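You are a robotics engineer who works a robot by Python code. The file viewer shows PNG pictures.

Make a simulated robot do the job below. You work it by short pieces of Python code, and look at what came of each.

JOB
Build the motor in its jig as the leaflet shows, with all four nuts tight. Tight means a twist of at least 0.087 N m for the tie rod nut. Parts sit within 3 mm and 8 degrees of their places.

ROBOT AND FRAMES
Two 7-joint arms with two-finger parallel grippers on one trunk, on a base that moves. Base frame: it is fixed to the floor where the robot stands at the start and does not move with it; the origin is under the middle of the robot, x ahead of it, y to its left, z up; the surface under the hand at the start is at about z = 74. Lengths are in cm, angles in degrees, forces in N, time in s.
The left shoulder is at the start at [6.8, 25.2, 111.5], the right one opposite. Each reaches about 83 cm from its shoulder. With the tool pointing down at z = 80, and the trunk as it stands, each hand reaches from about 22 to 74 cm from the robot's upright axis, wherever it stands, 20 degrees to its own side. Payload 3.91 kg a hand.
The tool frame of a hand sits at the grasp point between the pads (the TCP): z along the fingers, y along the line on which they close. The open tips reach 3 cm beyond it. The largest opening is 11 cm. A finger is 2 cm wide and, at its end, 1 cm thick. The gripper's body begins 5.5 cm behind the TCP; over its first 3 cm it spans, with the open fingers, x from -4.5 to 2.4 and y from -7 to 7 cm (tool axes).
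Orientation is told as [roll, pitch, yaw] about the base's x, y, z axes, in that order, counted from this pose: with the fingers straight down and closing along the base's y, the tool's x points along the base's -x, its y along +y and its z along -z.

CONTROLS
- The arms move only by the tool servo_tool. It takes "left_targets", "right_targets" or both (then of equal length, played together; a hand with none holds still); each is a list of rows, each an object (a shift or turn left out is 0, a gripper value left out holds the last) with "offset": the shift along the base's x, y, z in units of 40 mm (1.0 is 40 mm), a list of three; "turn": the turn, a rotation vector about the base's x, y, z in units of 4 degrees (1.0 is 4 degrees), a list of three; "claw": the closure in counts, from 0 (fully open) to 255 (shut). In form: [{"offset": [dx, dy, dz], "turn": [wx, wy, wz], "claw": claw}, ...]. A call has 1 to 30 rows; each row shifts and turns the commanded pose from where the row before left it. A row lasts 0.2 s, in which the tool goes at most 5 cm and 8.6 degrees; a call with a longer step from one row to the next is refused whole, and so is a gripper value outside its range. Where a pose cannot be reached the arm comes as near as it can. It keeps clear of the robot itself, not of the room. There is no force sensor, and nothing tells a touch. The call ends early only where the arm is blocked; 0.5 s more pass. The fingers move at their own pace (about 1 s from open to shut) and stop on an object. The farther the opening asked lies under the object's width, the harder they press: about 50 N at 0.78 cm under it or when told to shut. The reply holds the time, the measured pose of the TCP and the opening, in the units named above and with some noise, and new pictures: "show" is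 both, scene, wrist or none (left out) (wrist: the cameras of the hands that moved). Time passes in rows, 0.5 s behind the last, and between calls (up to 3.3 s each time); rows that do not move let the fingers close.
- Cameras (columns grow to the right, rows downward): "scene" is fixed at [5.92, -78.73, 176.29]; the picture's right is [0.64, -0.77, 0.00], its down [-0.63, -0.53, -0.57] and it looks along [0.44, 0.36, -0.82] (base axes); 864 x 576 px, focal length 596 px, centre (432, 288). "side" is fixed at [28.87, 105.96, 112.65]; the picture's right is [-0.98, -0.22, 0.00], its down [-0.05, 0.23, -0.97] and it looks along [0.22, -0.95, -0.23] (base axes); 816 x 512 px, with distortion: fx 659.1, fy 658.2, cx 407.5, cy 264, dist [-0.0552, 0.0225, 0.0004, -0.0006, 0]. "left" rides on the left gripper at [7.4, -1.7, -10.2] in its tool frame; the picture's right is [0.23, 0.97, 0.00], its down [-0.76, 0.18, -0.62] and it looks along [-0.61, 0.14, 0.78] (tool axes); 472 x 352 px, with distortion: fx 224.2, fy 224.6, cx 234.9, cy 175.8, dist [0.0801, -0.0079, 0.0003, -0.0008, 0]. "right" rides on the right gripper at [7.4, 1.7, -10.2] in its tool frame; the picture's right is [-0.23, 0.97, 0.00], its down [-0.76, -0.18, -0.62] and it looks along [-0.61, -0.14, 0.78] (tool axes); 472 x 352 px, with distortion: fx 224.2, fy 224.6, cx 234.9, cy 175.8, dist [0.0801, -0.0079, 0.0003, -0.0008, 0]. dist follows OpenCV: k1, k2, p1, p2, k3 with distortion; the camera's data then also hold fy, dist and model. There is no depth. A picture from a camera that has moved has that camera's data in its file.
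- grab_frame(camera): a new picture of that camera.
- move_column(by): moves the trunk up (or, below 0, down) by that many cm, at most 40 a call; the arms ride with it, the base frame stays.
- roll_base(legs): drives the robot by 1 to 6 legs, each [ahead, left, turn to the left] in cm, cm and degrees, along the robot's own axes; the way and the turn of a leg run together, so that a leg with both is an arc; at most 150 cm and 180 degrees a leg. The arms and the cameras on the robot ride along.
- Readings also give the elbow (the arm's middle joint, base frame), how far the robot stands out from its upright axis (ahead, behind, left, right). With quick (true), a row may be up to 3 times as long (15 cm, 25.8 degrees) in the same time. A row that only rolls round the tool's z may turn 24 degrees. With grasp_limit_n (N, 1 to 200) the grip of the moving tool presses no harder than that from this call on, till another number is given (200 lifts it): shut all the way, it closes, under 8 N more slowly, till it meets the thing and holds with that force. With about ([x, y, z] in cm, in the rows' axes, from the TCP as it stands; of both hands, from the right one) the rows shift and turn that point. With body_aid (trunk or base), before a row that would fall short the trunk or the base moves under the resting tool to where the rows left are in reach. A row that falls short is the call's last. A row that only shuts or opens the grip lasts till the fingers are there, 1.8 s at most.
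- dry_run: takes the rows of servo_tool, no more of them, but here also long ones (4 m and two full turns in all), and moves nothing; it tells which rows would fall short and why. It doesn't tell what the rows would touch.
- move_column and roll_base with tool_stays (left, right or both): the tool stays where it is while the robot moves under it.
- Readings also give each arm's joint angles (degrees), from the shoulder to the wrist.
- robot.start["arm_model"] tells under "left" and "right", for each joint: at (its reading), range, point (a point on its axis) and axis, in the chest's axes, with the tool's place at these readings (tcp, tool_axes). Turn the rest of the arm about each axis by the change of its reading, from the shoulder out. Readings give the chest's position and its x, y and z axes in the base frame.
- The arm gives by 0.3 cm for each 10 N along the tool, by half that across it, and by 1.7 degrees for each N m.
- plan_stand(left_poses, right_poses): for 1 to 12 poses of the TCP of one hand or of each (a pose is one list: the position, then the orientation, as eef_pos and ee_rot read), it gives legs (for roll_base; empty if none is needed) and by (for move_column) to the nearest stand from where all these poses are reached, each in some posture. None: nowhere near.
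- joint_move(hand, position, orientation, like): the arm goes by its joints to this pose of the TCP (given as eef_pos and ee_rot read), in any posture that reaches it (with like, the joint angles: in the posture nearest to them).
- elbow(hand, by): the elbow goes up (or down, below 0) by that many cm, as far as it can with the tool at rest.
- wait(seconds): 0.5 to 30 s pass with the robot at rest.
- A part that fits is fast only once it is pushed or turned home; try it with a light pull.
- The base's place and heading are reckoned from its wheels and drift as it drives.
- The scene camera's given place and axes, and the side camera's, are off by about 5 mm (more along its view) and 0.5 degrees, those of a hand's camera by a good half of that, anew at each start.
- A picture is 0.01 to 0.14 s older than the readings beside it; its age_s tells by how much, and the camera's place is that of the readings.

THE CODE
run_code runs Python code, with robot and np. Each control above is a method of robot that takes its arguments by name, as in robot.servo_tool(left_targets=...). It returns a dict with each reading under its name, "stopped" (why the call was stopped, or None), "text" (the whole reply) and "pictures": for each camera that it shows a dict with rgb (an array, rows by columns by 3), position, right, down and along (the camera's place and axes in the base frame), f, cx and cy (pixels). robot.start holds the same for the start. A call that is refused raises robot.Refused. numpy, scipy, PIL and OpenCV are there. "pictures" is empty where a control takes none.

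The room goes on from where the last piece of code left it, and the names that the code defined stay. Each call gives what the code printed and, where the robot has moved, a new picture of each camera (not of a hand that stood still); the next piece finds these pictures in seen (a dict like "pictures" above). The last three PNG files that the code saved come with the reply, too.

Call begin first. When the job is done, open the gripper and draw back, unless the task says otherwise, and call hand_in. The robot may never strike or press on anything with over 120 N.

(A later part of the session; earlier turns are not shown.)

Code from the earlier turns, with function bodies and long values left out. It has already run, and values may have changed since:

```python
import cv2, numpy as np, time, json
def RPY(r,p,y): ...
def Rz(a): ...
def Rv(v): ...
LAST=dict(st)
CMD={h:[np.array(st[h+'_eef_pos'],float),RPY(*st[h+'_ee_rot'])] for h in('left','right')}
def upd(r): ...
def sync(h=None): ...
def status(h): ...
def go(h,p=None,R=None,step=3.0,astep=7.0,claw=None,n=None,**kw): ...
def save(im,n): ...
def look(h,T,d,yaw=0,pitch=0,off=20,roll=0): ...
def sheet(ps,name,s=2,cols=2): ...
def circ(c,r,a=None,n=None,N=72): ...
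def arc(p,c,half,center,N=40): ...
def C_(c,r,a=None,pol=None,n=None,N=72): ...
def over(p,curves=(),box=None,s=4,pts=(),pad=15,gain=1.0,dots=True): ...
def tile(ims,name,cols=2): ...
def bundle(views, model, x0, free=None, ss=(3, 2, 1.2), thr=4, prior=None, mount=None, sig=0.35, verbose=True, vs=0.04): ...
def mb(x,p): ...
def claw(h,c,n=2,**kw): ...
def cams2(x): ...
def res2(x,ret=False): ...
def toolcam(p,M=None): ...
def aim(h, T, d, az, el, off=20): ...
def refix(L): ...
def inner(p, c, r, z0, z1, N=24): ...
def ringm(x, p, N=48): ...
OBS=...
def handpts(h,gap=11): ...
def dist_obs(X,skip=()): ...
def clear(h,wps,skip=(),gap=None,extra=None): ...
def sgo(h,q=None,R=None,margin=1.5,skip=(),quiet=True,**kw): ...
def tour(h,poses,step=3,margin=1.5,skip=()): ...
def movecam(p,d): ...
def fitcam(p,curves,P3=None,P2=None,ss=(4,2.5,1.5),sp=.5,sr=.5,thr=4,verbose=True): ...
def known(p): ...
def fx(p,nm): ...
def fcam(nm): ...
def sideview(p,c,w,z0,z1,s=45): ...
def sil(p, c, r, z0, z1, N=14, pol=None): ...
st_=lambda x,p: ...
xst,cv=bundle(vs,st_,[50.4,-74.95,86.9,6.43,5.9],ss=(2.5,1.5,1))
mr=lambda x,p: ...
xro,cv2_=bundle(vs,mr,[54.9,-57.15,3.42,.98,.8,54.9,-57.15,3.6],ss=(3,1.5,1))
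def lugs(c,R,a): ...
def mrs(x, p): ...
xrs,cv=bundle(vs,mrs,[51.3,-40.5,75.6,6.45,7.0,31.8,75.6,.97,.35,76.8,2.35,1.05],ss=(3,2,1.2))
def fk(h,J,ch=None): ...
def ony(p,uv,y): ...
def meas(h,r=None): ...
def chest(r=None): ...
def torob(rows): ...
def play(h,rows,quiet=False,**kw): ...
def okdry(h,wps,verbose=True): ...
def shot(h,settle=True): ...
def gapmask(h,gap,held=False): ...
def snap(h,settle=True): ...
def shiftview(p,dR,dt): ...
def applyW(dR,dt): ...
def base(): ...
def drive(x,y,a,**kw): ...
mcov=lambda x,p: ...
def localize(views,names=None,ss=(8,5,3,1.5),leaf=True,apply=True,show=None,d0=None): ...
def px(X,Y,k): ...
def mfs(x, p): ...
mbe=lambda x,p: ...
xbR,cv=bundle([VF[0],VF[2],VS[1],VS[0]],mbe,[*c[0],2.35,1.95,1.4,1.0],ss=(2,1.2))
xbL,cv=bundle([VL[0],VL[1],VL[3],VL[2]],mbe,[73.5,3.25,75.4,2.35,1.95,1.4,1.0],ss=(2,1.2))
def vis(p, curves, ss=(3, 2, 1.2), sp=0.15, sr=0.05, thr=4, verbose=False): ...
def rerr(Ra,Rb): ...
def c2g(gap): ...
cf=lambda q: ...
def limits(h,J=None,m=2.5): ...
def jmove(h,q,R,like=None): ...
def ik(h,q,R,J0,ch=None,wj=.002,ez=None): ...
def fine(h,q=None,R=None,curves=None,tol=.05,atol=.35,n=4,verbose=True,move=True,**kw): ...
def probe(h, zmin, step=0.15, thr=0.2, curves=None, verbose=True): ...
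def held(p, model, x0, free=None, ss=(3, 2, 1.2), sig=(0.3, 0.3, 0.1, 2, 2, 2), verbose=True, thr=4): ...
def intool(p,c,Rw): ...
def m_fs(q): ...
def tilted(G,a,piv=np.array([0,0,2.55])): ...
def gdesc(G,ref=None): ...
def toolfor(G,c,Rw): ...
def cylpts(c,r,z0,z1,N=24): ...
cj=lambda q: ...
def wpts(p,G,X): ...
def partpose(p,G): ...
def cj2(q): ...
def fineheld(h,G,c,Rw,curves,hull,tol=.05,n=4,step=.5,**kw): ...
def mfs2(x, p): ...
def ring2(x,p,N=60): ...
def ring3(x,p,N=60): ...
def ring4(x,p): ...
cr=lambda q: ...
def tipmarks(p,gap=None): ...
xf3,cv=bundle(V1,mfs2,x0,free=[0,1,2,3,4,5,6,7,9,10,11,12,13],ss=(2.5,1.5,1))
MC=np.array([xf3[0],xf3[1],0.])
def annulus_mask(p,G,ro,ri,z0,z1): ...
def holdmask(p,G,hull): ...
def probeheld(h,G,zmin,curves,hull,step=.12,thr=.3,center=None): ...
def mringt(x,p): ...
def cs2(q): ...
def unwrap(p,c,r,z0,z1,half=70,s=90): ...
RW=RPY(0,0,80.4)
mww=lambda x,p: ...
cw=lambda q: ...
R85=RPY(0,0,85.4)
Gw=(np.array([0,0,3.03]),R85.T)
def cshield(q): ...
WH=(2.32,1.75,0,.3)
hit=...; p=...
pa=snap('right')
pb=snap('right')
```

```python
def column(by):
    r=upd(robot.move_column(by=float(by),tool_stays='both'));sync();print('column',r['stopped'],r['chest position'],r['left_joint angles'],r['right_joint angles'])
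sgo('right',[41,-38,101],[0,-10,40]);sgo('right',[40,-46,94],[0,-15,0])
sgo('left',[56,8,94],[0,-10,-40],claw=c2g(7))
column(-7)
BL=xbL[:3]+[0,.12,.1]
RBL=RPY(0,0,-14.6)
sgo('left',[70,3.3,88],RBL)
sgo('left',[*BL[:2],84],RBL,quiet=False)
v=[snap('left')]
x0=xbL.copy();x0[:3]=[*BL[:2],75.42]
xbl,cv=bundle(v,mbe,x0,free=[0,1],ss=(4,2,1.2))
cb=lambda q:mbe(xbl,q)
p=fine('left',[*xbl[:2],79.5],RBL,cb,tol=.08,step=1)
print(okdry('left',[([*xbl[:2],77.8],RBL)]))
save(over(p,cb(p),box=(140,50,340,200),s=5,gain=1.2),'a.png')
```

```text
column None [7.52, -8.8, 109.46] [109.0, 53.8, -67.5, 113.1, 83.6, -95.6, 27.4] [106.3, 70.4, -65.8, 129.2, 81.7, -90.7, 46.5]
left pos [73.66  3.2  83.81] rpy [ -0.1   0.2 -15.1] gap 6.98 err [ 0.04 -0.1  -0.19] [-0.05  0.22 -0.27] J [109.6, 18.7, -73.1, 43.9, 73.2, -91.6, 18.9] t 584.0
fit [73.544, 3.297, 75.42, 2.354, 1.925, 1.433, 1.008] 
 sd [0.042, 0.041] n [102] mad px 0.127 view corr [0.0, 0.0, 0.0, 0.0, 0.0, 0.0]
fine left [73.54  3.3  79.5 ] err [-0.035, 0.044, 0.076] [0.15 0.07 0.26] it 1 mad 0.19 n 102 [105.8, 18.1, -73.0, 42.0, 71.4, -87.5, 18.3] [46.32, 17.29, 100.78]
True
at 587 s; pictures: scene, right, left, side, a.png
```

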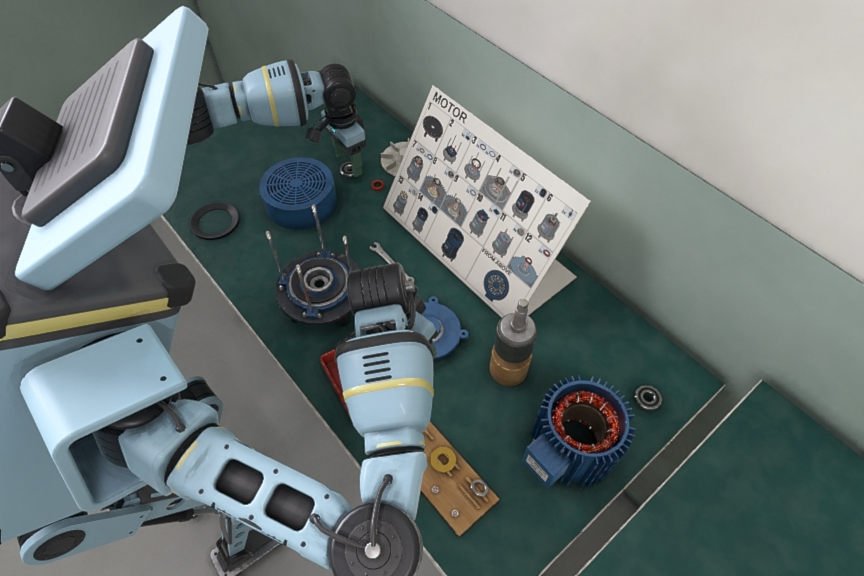

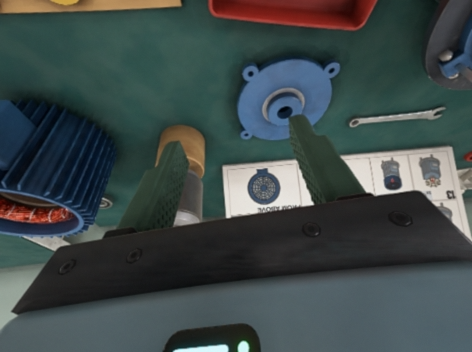

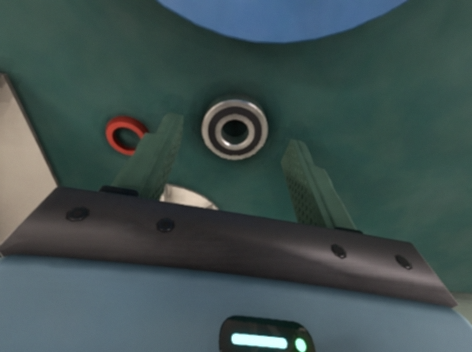

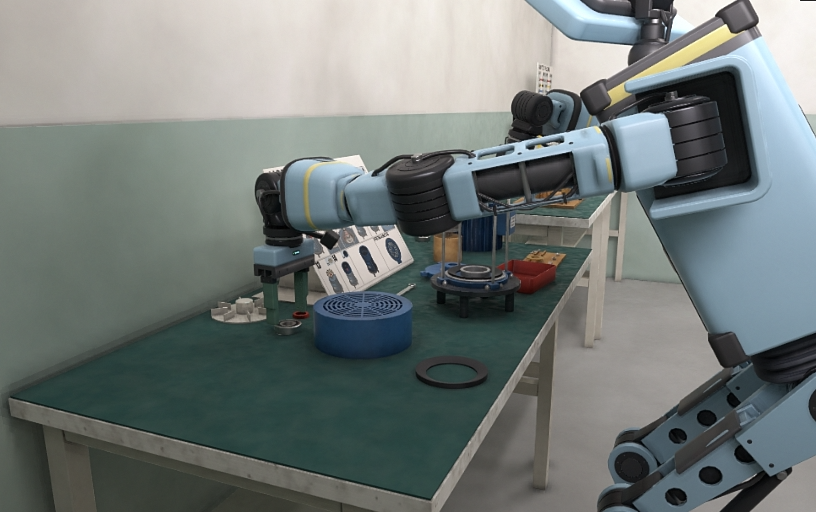

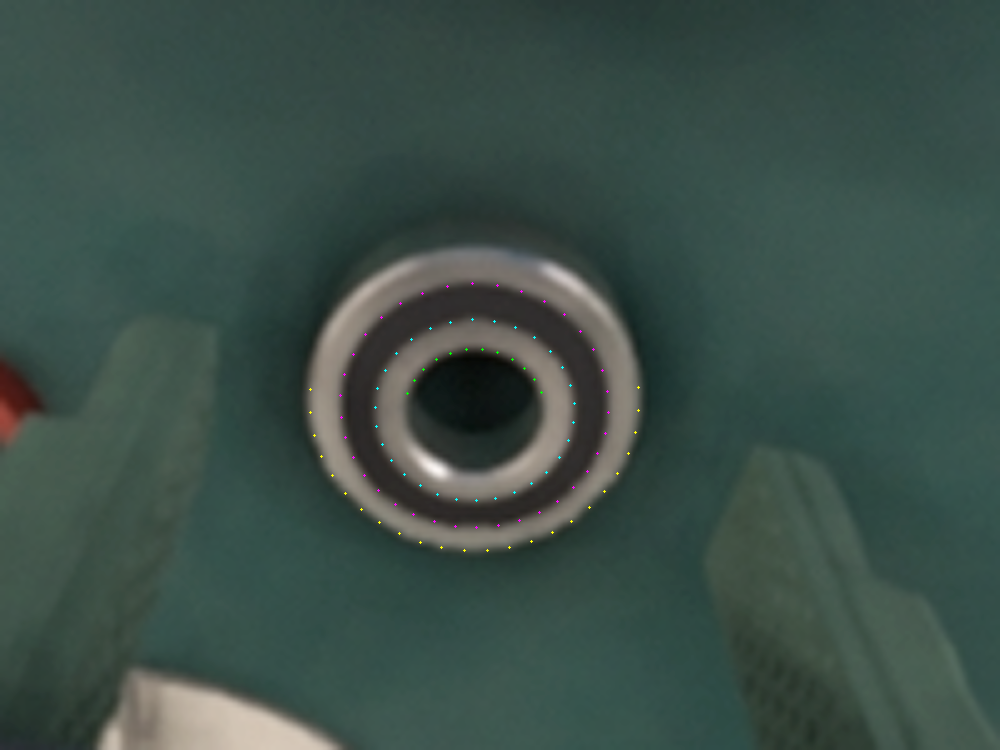

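```python
p=fine('left',[*xbl[:2],77.85],RBL,cb,tol=.06,step=.6)
assert p['mad']<.5 and p['n']>60
print(claw('left',c2g(5.1),0));print(claw('left',c2g(3.6),3,grasp_limit_n=30))
p0=snap('left')
go('left',CMD['left'][0]+[0,0,3],step=.7,quiet=True)
p1=snap('left')
m_be=lambda q:mbe([0,0,1.4,*xbl[3:]],q)
G0=(np.array([0,0,77.85-74.02]),RBL.T)
Gb,q=held(p1,m_be,G0,sig=(.3,.3,.05,2,2,.01));gdesc(Gb)
sgo('left',[66,4,92],RBL,step=2)
column(6)
sgo('left',[52,-2,101],RBL,step=2)
sgo('left',[*MC[:2],101],RBL,step=2)
BH=[cylpts([0,0],2.37,0,1.4)]
p=fineheld('left',Gb,[*MC[:2],90],np.eye(3),cshield,BH,tol=.12,step=1.5)
Gb,q=held(snap('left',False),m_be,Gb,sig=(.3,.3,.05,2,2,.01));gdesc(Gb)
p=fineheld('left',Gb,[*MC[:2],82.2],np.eye(3),cshield,BH,tol=.04,step=1.2,n=6)
save(over(p,cshield(p),box=(80,0,400,240),s=4,gain=1.2),'a.png')
```

```text
fine left [73.54  3.3  77.85] err [0.017, -0.046, -0.001] [0.15 0.02 0.2 ] it 1 mad 0.23 n 102 [104.6, 16.8, -73.0, 39.5, 70.8, -85.7, 17.1] [46.39, 16.58, 100.13]
5.19
4.57
held t [0.05, 0.002, 3.803] rot vs nominal [ 0.01 -0.11  0.  ] n 91 mad 0.24
  t [0.05, 0.002, 3.803] axis in tool [0.1, -0.03] lug az 165.4
column None [6.46, -8.46, 115.17] [104.3, 32.4, -75.2, 74.0, 78.0, -95.2, 35.4] [96.4, 69.9, -71.1, 127.3, 73.9, -83.5, 45.9]
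part at [43.465, -18.545, 90.002] err [-0.009, 0.021, 0.002] [ 0.17 -0.05 -0.07] it 1 d [ 0.04  0.08 -0.01] mad 0.32 n 138  [108.7, 8.9, -84.9, 98.5, 83.5, -95.0, 84.7]
held t [0.061, -0.0, 3.786] rot vs nominal [0.04 0.27 0.  ] n 90 mad 0.24
  t [0.061, -0.0, 3.786] axis in tool [-0.17, -0.01] lug az 165.4
part at [43.488, -18.572, 82.268] err [0.013, -0.006, 0.068] [-0.19 -0.1  -0.1 ] it 1 d [ 0.05  0.01 -0.08] mad 0.35 n 120  [102.6, 9.0, -90.7, 96.6, 76.0, -88.6, 83.5]
at 609 s; pictures: scene, left, side, a.png
```

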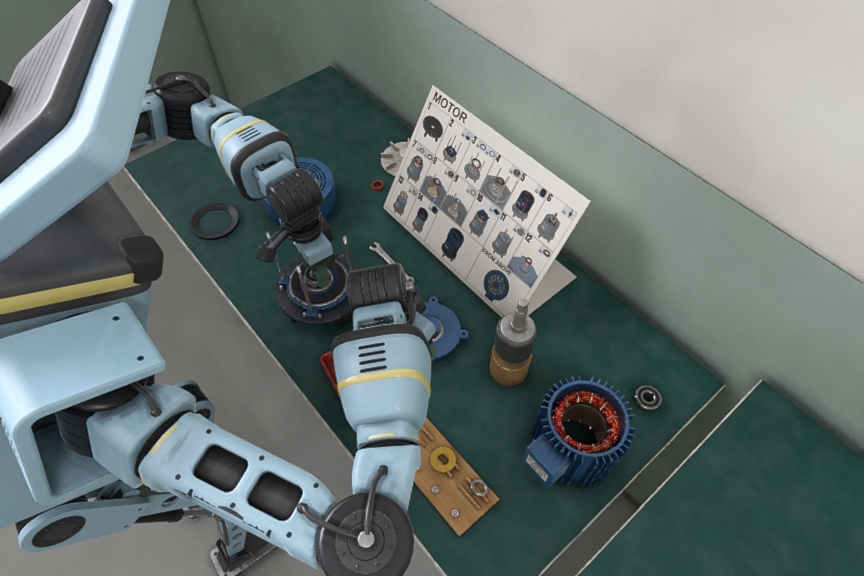

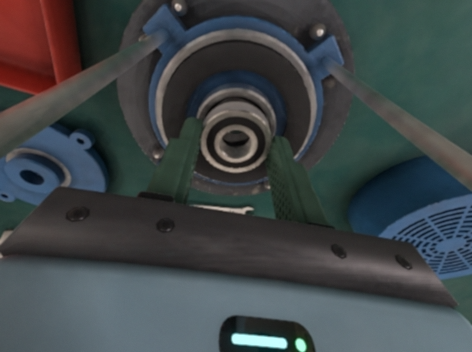

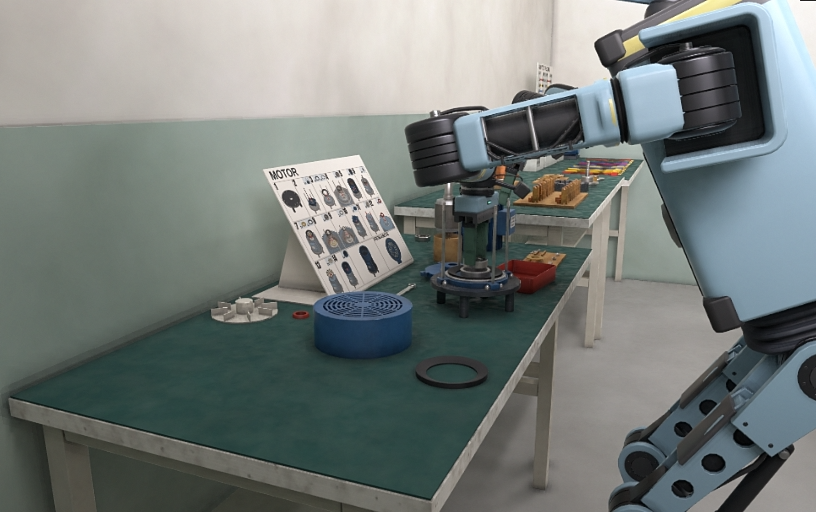

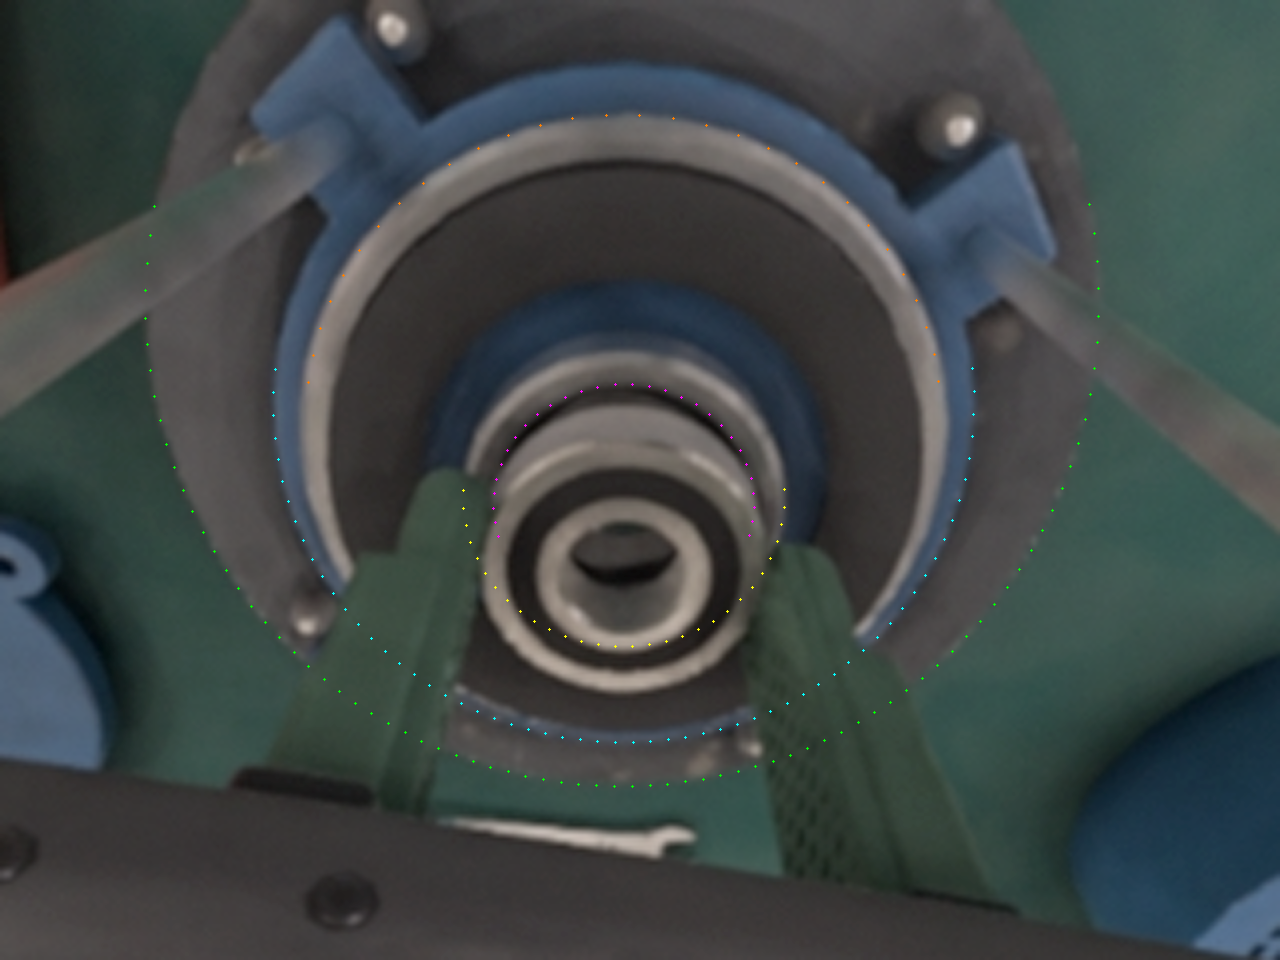

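```python
import inspect
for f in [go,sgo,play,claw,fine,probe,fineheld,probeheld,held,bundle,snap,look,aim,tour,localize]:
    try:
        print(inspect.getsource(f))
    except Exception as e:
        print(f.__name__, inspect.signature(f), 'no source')
print(status())
```

```text
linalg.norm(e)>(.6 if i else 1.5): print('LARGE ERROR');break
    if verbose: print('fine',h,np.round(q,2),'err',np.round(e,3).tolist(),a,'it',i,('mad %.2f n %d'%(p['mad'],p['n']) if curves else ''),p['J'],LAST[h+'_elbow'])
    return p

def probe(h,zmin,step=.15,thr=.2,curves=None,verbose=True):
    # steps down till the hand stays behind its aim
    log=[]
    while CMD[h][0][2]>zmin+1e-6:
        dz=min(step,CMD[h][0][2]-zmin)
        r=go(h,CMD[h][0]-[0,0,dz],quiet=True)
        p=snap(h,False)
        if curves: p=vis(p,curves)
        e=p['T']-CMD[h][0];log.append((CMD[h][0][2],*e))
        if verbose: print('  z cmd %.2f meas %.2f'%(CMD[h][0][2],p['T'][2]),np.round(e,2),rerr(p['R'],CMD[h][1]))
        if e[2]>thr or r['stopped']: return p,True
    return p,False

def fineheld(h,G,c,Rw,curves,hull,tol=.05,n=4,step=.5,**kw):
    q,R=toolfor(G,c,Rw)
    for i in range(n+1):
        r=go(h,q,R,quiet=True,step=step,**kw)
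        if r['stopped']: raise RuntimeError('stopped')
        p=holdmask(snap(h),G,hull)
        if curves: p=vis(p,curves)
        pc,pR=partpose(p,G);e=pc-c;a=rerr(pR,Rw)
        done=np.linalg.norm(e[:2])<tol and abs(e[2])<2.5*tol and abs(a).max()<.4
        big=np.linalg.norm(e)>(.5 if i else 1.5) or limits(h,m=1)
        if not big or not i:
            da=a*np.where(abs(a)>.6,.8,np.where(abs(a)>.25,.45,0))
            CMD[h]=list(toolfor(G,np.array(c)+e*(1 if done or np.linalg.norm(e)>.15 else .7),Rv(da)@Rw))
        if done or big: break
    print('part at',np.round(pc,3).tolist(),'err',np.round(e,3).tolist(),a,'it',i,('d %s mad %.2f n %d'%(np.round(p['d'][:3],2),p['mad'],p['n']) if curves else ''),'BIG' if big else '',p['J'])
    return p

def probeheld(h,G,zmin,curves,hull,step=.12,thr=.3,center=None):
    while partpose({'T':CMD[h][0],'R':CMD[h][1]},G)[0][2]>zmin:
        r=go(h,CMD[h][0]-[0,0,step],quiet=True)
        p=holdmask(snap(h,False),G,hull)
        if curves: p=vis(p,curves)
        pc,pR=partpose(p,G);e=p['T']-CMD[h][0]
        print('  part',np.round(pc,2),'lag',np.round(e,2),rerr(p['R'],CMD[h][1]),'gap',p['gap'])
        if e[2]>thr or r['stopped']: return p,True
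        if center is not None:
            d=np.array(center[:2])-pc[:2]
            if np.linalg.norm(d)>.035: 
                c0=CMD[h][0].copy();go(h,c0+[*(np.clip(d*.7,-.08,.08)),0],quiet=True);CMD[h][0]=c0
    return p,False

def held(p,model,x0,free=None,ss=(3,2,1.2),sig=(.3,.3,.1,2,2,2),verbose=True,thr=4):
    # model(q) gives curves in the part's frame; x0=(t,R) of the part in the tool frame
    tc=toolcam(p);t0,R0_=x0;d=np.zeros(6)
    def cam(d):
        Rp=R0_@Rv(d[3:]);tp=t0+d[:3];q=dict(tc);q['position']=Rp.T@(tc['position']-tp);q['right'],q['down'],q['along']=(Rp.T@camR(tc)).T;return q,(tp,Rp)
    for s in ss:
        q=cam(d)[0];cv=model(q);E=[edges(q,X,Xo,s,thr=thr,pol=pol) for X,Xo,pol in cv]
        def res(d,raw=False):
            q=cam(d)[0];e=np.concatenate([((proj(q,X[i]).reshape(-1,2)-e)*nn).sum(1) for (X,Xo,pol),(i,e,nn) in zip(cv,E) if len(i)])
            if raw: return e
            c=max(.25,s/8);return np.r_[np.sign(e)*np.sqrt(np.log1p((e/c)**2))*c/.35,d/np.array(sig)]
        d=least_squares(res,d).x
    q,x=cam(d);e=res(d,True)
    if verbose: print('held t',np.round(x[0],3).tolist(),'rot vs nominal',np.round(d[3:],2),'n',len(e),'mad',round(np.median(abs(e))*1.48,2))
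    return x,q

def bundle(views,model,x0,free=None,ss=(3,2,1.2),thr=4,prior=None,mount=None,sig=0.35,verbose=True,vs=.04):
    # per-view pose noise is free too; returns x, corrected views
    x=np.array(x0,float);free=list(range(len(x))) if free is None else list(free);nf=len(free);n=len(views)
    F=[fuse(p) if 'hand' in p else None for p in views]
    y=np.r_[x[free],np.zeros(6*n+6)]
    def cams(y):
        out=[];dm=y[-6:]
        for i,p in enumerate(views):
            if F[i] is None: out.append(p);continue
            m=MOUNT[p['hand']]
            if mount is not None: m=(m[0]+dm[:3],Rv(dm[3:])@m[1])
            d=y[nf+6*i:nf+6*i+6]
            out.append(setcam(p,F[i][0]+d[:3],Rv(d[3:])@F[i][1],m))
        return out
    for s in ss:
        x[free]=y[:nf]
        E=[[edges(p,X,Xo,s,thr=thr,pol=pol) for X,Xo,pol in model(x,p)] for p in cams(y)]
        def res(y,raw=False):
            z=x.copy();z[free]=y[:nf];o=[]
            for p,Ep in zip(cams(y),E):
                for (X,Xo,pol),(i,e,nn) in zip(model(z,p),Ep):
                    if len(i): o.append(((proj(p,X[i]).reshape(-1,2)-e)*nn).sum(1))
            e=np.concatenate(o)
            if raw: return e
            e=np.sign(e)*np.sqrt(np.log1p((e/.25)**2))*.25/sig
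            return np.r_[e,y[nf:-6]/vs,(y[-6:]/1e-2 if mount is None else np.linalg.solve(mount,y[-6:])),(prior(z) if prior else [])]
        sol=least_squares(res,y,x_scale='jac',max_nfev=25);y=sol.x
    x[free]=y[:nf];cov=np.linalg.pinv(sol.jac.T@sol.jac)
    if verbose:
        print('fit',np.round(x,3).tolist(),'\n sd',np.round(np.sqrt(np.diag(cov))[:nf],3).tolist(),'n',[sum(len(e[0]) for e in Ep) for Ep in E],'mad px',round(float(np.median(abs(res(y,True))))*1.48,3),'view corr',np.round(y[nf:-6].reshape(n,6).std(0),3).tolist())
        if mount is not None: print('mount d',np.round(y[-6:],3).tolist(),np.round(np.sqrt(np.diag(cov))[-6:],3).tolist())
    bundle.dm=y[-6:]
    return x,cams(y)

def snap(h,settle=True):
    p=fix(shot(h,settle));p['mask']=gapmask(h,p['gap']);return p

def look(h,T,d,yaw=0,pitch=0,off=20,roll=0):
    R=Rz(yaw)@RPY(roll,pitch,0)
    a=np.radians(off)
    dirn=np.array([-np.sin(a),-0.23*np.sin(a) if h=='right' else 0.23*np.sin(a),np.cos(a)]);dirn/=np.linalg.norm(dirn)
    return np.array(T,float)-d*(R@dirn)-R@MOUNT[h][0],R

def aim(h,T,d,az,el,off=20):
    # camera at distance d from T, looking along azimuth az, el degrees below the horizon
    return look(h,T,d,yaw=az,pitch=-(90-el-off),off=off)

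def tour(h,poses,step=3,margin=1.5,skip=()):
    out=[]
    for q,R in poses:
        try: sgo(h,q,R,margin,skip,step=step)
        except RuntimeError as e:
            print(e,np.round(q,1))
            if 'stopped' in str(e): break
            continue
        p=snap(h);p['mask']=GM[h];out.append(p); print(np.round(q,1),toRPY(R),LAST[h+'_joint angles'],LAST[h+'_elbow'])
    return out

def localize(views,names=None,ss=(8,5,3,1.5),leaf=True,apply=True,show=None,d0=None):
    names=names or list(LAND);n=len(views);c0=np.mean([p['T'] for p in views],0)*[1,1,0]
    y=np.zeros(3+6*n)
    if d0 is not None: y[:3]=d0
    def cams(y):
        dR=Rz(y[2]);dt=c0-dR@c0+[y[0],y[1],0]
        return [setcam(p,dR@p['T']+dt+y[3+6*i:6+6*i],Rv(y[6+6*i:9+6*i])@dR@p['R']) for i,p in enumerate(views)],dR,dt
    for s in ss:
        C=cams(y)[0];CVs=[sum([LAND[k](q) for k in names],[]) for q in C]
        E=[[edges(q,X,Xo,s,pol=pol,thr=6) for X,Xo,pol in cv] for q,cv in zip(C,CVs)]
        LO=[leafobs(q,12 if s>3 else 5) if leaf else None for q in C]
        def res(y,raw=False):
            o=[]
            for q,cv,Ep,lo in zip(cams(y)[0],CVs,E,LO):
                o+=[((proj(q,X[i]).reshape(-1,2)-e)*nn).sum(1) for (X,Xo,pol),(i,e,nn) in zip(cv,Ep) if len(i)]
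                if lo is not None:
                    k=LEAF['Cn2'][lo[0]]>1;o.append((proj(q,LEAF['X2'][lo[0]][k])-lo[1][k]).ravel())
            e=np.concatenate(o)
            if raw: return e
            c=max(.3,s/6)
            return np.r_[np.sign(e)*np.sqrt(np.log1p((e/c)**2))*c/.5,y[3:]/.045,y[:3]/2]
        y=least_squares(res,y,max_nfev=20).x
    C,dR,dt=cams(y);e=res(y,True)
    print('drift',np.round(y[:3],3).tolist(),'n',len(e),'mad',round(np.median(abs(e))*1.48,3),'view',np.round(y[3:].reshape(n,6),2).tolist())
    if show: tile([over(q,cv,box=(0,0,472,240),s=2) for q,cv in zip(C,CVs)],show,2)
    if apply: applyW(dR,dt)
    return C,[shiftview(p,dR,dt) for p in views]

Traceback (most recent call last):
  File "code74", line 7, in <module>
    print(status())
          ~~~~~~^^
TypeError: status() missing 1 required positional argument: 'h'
at 609 s; pictures: none, as the robot has not moved
```

```python
print(np.round(xst,2),np.round(xro,2),np.round(xrs,2),np.round(xf3,2),np.round(xbR,2))
print(OBS);print(Gb,BH);status('left');status('right')
```

```text
[ 50.22 -74.82  86.99   6.42   5.89] [ 55.08 -57.19   3.44   0.99   0.83  55.09 -57.18   3.61] [ 51.2  -40.5   75.79   6.4    6.95  31.88  75.9    0.95   0.33  77.09   2.41   1.03] [ 43.47 -18.57  80.84   5.82   5.39  81.51   2.91   2.36  80.46   6.42  43.44 -18.59  79.56   8.77] [ 66.5  -80.63  75.23   2.35   1.92   1.43   1.01]
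{'rotor': ('c', 55.1, -57.2, 3.7, 90), 'shaft': ('c', 55.1, -57.2, 1.2, 97.4), 'stator': ('c', 50.2, -74.8, 7.7, 87.1), 'tbox': ('c', 41.5, -72.8, 3.8, 84), 'jig': ('c', 43.44, -18.75, 8.8, 80.4), 'cover': ('c', 59.5, 4.8, 8.2, 80.7), 'tray': ('c', 35.5, -37.3, 7.5, 78), 'rshield': ('c', 51.4, -40.4, 8.1, 77), 'fan': ('c', 84, -4, 6, 77.5), 'rods': ('c', np.float64(43.424712932785944), np.float64(-18.71714672365785), 7.3, 95.2)}
(array([ 0.06, -0.  ,  3.79]), array([[-0.97,  0.25, -0.  ],
       [ 0.25,  0.97, -0.  ],
       [ 0.  , -0.  , -1.  ]])) [array([[ 2.37,  0.  ,  0.  ],
       [ 2.29,  0.61,  0.  ],
       [ 2.05,  1.18,  0.  ],
       [ 1.68,  1.68,  0.  ],
       [ 1.19,  2.05,  0.  ],
       [ 0.61,  2.29,  0.  ],
       [ 0.  ,  2.37,  0.  ],
       [-0.61,  2.29,  0.  ],
       [-1.18,  2.05,  0.  ],
       [-1.68,  1.68,  0.  ],
       [-2.05,  1.19,  0.  ],
       [-2.29,  0.61,  0.  ],
       [-2.37,  0.  ,  0.  ],
       [-2.29, -0.61,  0.  ],
       [-2.05, -1.18,  0.  ],
       [-1.68, -1.68,  0.  ],
       [-1.19, -2.05,  0.  ],
       [-0.61, -2.29,  0.  ],
       [-0.  , -2.37,  0.  ],
       [ 0.61, -2.29,  0.  ],
       [ 1.18, -2.05,  0.  ],
       [ 1.68, -1.68,  0.  ],
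       [ 2.05, -1.19,  0.  ],
       [ 2.29, -0.61,  0.  ],
       [ 2.37,  0.  ,  1.4 ],
       [ 2.29,  0.61,  1.4 ],
       [ 2.05,  1.18,  1.4 ],
       [ 1.68,  1.68,  1.4 ],
       [ 1.19,  2.05,  1.4 ],
       [ 0.61,  2.29,  1.4 ],
       [ 0.  ,  2.37,  1.4 ],
       [-0.61,  2.29,  1.4 ],
       [-1.18,  2.05,  1.4 ],
       [-1.68,  1.68,  1.4 ],
       [-2.05,  1.19,  1.4 ],
       [-2.29,  0.61,  1.4 ],
       [-2.37,  0.  ,  1.4 ],
       [-2.29, -0.61,  1.4 ],
       [-2.05, -1.18,  1.4 ],
       [-1.68, -1.68,  1.4 ],
       [-1.19, -2.05,  1.4 ],
       [-0.61, -2.29,  1.4 ],
       [-0.  , -2.37,  1.4 ],
       [ 0.61, -2.29,  1.4 ],
       [ 1.18, -2.05,  1.4 ],
       [ 1.68, -1.68,  1.4 ],
       [ 2.05, -1.19,  1.4 ],
       [ 2.29, -0.61,  1.4 ]])]
left pos [ 43.37 -18.56  86.04] rpy [ -0.2  -0.3 -14.9] gap 4.57 err [-0.17  0.02 -0.01] [-0.22 -0.08 -0.07] J [102.6, 9.0, -90.7, 96.6, 76.0, -88.6, 83.5] t 609.3
right pos [ 39.99 -46.02  94.07] rpy [  0.1 -15.2  -0.2] gap 6.98 err [ 0.05 -0.05  0.11] [0. 0. 0.] J [96.3, 69.8, -71.2, 127.2, 73.8, -83.4, 45.9] t 609.3
at 609 s; pictures: none, as the robot has not moved
```

```python
p,hit=probeheld('left',Gb,80.5,cshield,BH,step=.12,center=MC)
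print(hit);tile([over(p,cshield(p),box=(100,0,380,240),s=4)],'a.png',1)
```

```text
part [ 43.49 -18.57  82.13] lag [-0.    0.02 -0.02] [-0.17 -0.09 -0.06] gap 4.57
  part [ 43.5  -18.56  81.97] lag [ 0.    0.02 -0.06] [-0.19 -0.06 -0.07] gap 4.57
  part [ 43.5  -18.56  81.96] lag [0.01 0.03 0.05] [-0.24 -0.06 -0.08] gap 4.57
  part [ 43.52 -18.56  81.71] lag [ 0.03  0.03 -0.08] [-0.21 -0.08 -0.07] gap 4.57
  part [ 43.51 -18.56  81.57] lag [ 0.02  0.03 -0.1 ] [-0.24 -0.06 -0.11] gap 4.57
  part [ 43.45 -18.62  81.53] lag [-0.04 -0.03 -0.02] [-0.18 -0.06 -0.05] gap 4.57
  part [ 43.5  -18.55  81.39] lag [ 0.    0.03 -0.03] [-0.24 -0.15 -0.14] gap 4.57
  part [ 43.51 -18.56  81.28] lag [ 0.02  0.01 -0.03] [-0.1  -0.07 -0.13] gap 4.57
  part [ 43.43 -18.56  81.09] lag [-0.06  0.03 -0.09] [-0.25 -0.06 -0.1 ] gap 4.57
  part [ 43.42 -18.56  81.07] lag [-0.07  0.03  0.  ] [-0.25 -0.06 -0.11] gap 4.57
  part [ 43.44 -18.56  80.97] lag [-0.05  0.03  0.03] [-0.26 -0.01 -0.09] gap 4.57
  part [ 43.49 -18.55  80.91] lag [-0.01  0.03  0.08] [-0.15 -0.12 -0.07] gap 4.57
  part [ 43.48 -18.54  80.91] lag [-0.01  0.04  0.2 ] [-0.14 -0.1  -0.07] gap 4.57
  part [ 43.5  -18.55  80.9 ] lag [-0.    0.03  0.31] [-0.05 -0.16 -0.04] gap 4.57
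True
at 618 s; pictures: scene, left, side, a.png
```

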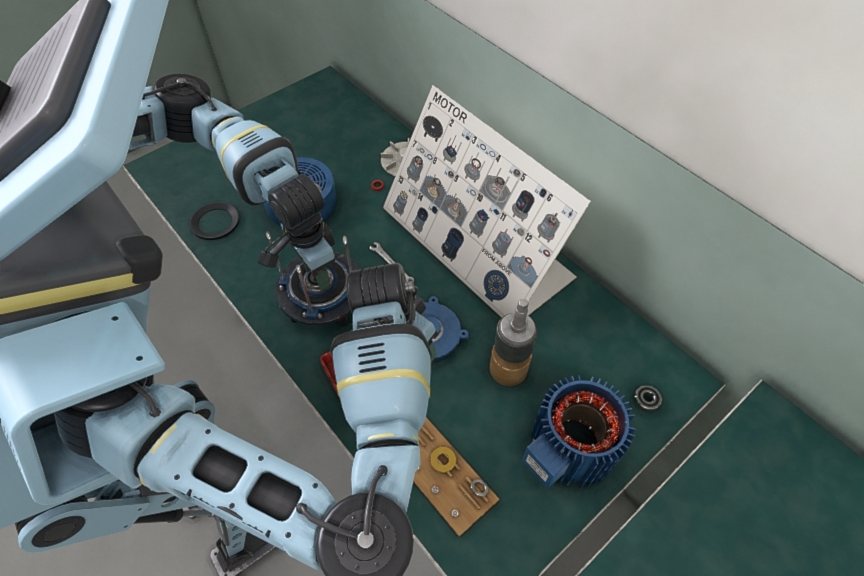

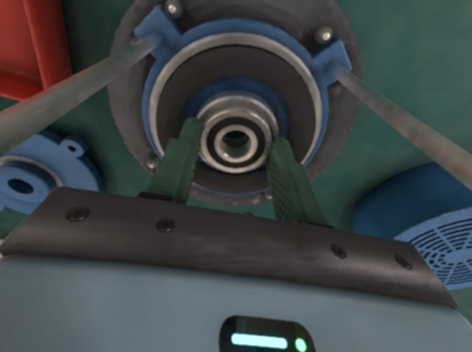

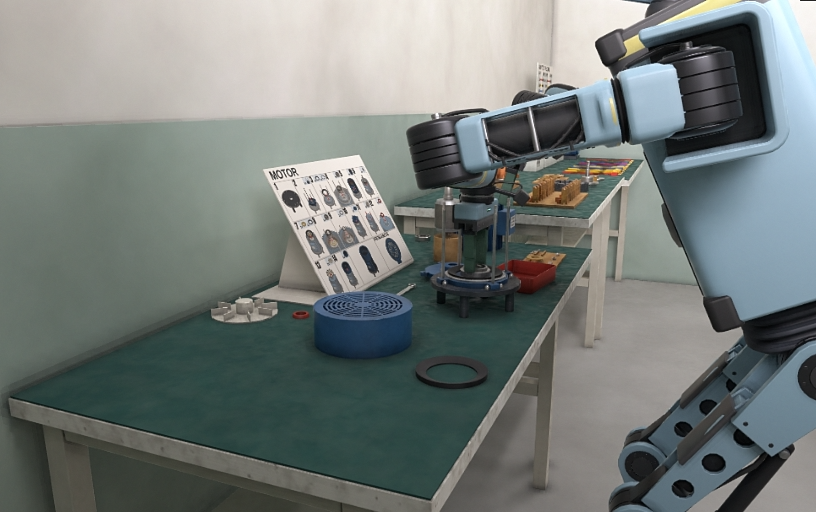

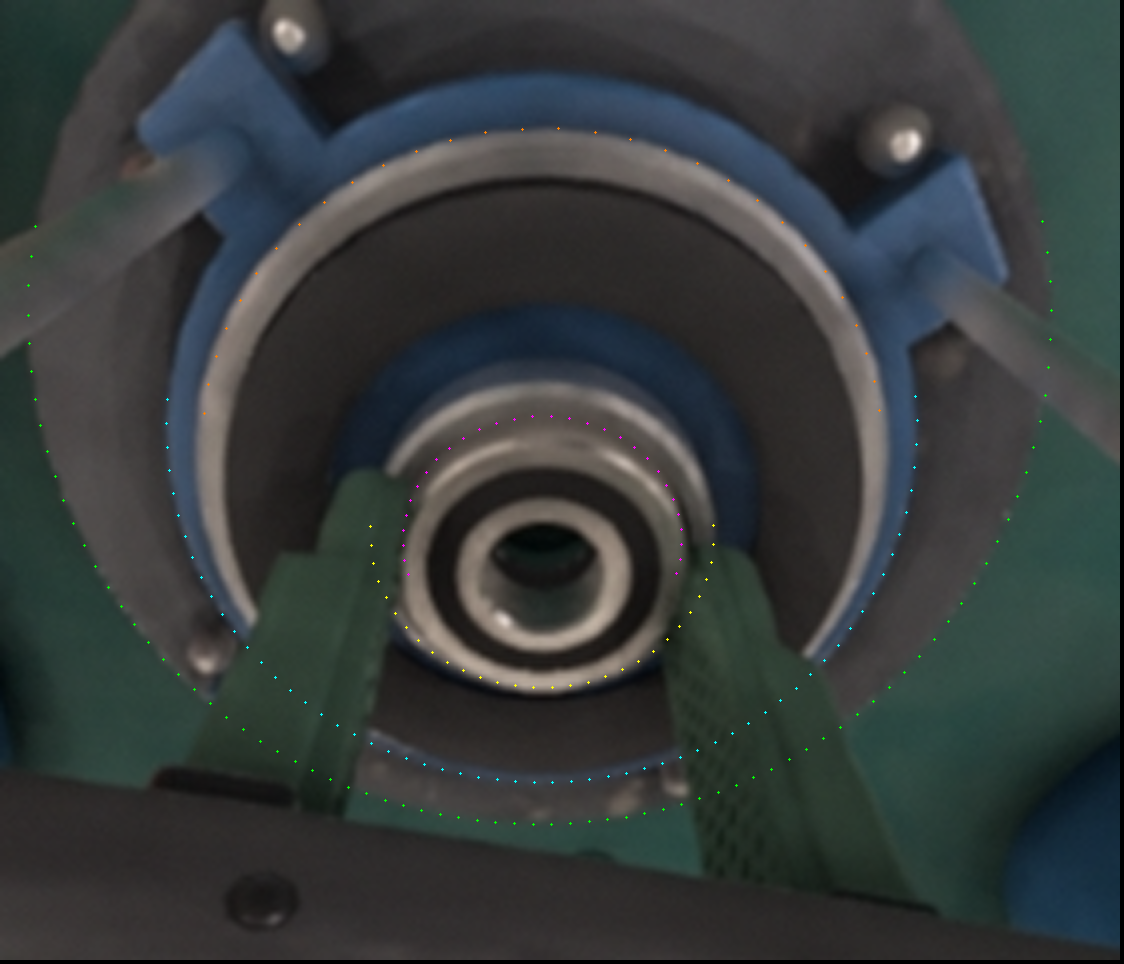

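```python
go('left',CMD['left'][0]+[0,0,.35],quiet=True)
print(claw('left',c2g(5.4)))
go('left',CMD['left'][0]+[0,0,1.8],quiet=True)
p=vis(snap('left'),cshield)
x,_=bundle([p],mbe,[*MC[:2],82.0,*xbR[3:]],free=[0,1,2],ss=(8,5,3,1.5))
tile([over(p,cshield(p)+mbe(x,p),box=(100,0,380,240),s=4)],'a.png',1)
```

```text
5.37
fit [43.45, -18.612, 81.748, 2.35, 1.925, 1.427, 1.005] 
 sd [0.043, 0.04, 0.051] n [102] mad px 0.217 view corr [0.0, 0.0, 0.0, 0.0, 0.0, 0.0]
at 621 s; pictures: scene, left, side, a.png
```

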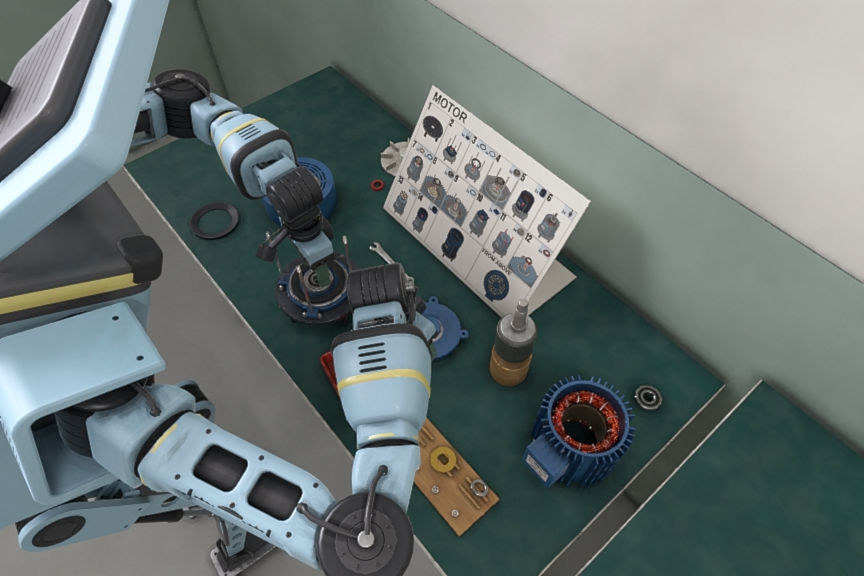

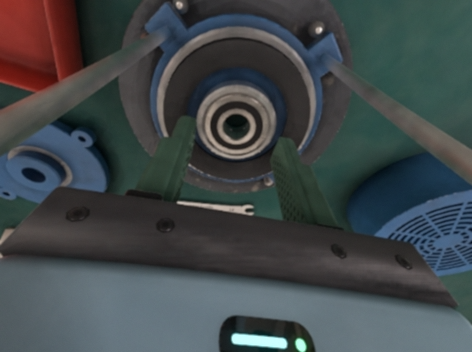

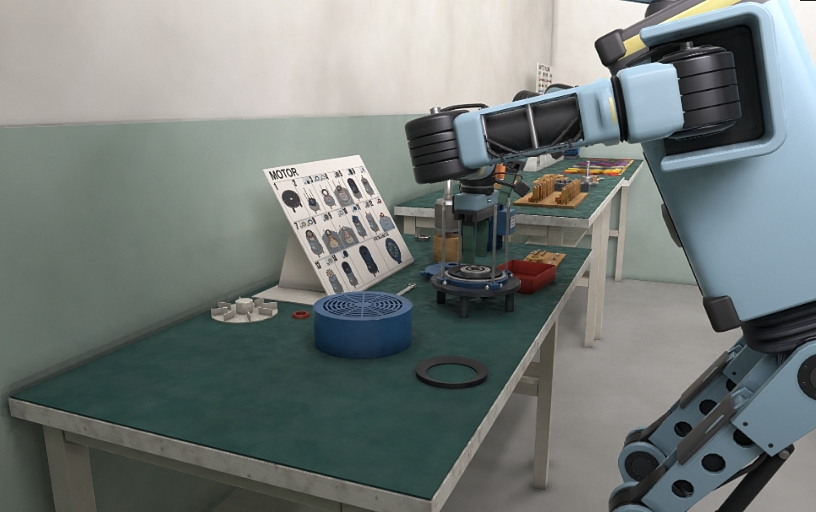

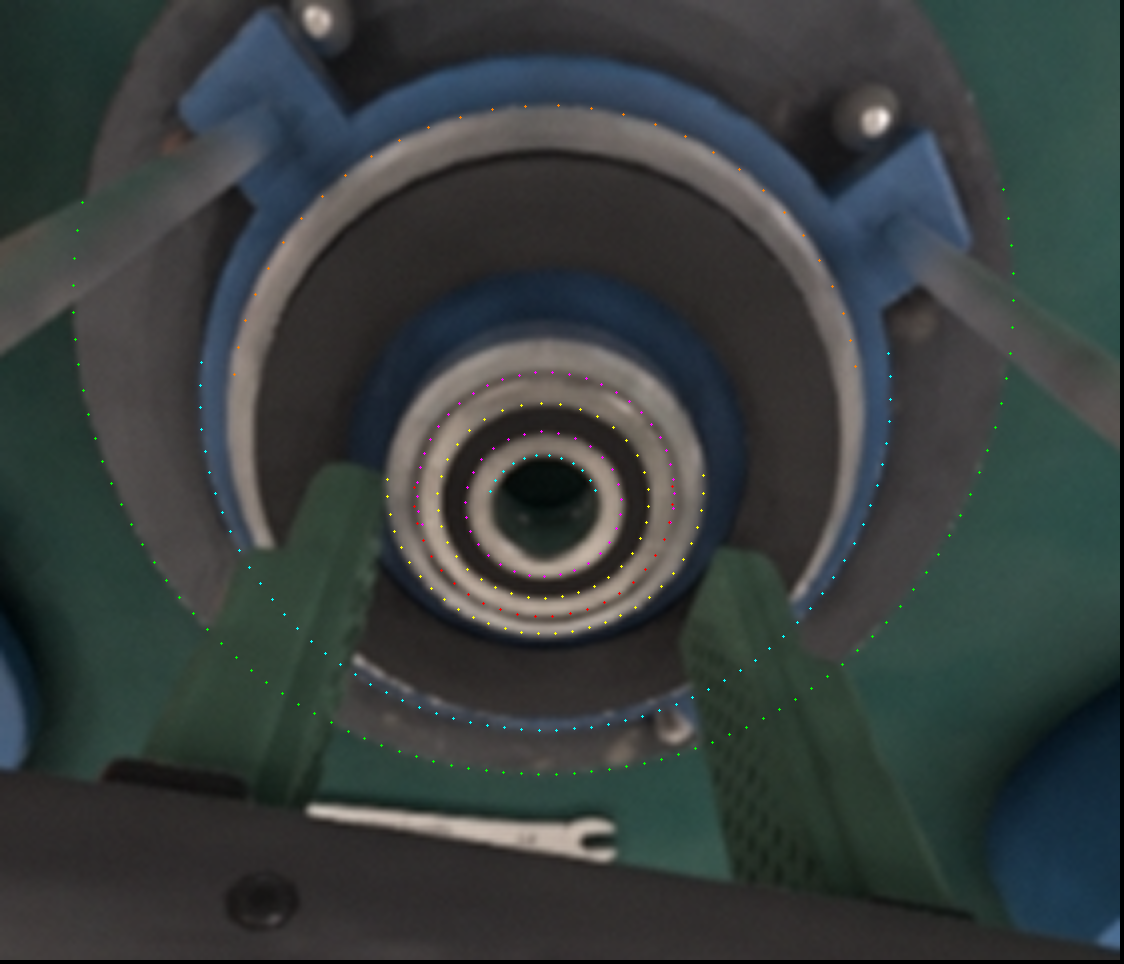

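```python
print(claw('left',c2g(2.0),grasp_limit_n=200))
p=fine('left',[*MC[:2],85.4],RPY(0,0,-14.6),curves=cshield)
p,hit=probe('left',83.9,step=.15,thr=.5,curves=cshield)
print('tip z',p['T'][2]-3.03)
go('left',CMD['left'][0]+[0,0,2.5],quiet=True);claw('left',c2g(5.4))
p=vis(snap('left'),cshield)
x,_=bundle([p],mbe,[*MC[:2],81.7,*xbR[3:]],free=[0,1,2],ss=(5,3,1.5))
tile([over(p,[],box=(100,0,380,240),s=4)],'a.png',1)
```

```text
1.98
fine left [ 43.47 -18.57  85.4 ] err [0.004, 0.023, -0.025] [-0.07 -0.28 -0.12] it 4 mad 0.53 n 124 [102.0, 9.0, -91.4, 96.3, 75.5, -87.9, 83.5] [44.58, 11.93, 106.16]
  z cmd 85.23 meas 85.30 [ 0.01 -0.    0.08] [-0.05 -0.1  -0.08]
  z cmd 85.08 meas 85.10 [-0.01  0.01  0.02] [-0.12 -0.14 -0.13]
  z cmd 84.93 meas 84.89 [ 0.    0.   -0.03] [-0.12 -0.11 -0.17]
  z cmd 84.78 meas 84.75 [ 0.01  0.   -0.02] [-0.13 -0.14 -0.11]
  z cmd 84.63 meas 84.70 [ 0.02 -0.01  0.07] [-0.08 -0.12 -0.06]
  z cmd 84.48 meas 84.68 [-0.02  0.01  0.2 ] [-0.14 -0.21 -0.02]
  z cmd 84.33 meas 84.68 [-0.02  0.    0.35] [-0.09 -0.14  0.02]
  z cmd 84.18 meas 84.67 [-0.01  0.    0.5 ] [-0.08 -0.1   0.02]
  z cmd 84.03 meas 84.67 [-0.01  0.01  0.65] [-0.08 -0.11  0.02]
tip z 81.64173798913998
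fit [43.416, -18.578, 81.774, 2.35, 1.925, 1.427, 1.005] 
 sd [0.043, 0.04, 0.051] n [102] mad px 0.241 view corr [0.0, 0.0, 0.0, 0.0, 0.0, 0.0]
at 633 s; pictures: scene, side, a.png
```

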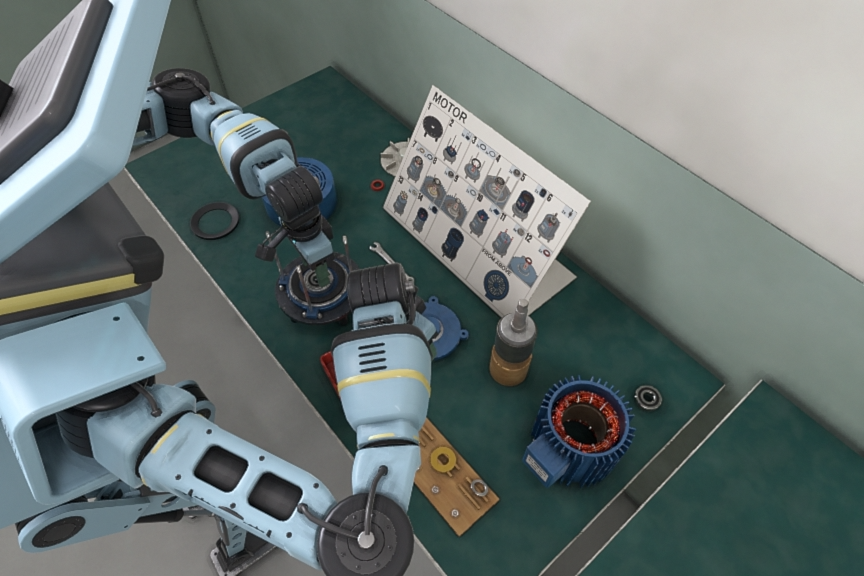

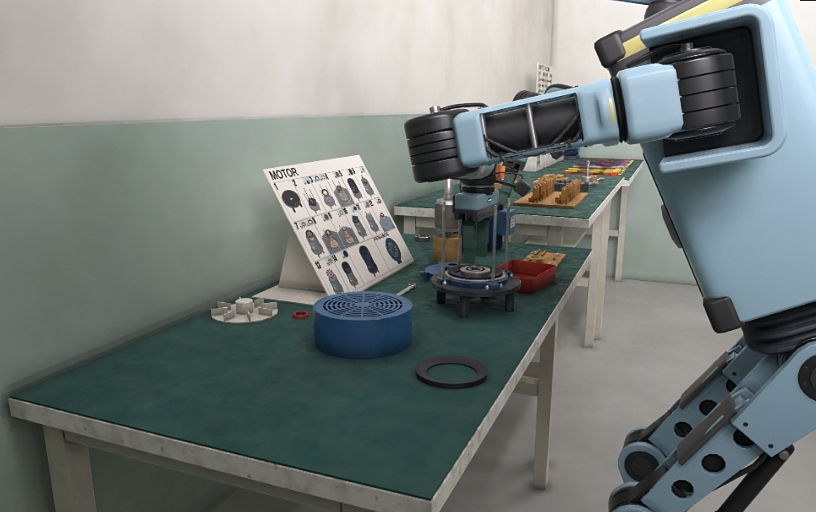

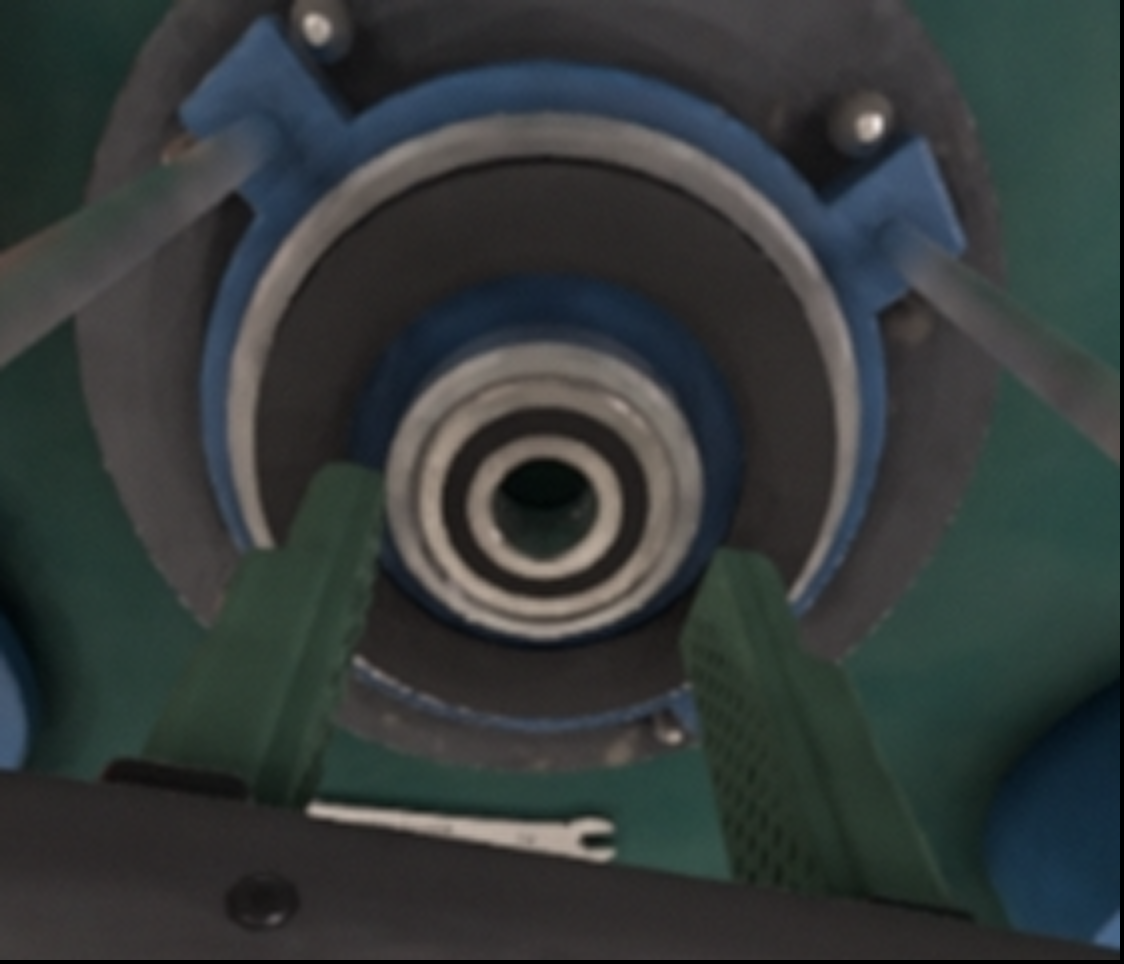

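```python
VJ=[]
for z in (92,97,101.5):
    go('left',[CMD['left'][0][0],CMD['left'][0][1],z],quiet=True,step=2);VJ.append(snap('left'));status('left')
sheet(VJ,'a.png',s=2)
for k in ('leaflet','LF','LEAF','LI','leafim'):
    if k in globals(): print(k,type(globals()[k]), list(globals()[k]) if isinstance(globals()[k],dict) else '')
import os;print(os.getcwd(),os.listdir('.'))
```

```text
left pos [ 43.45 -18.5   92.06] rpy [  0.   -0.3 -14.8] gap 5.35 err [-0.03  0.04  0.06] [-0.08 -0.17  0.03] J [107.9, 9.2, -86.5, 98.8, 81.9, -93.4, 84.8] t 634.8
left pos [ 43.42 -18.5   97.06] rpy [  0.   -0.3 -14.9] gap 5.35 err [-0.06  0.04  0.06] [-0.08 -0.17 -0.07] J [112.0, 8.9, -83.0, 99.2, 86.7, -97.0, 85.5] t 636.3
left pos [ 43.34 -18.55 101.5 ] rpy [  0.   -0.3 -14.9] gap 5.35 err [-0.14 -0.01  0.  ] [-0.08 -0.17 -0.07] J [115.6, 8.4, -79.1, 98.3, 90.8, -100.8, 85.7] t 637.8
LEAF <class 'dict'> ['X', 'pl', 'pts', 'ref', 'rm', 'plref', 'Cn', 'pl2', 'X2', 'Cn2']
/workdir/runs/start0 ['now.json', '.link', '.new', 'a.png', '.mark', 'c.png', '.shown', 'printed.txt', 'pics', 'b.png']
at 638 s; pictures: scene, left, side, a.png
```

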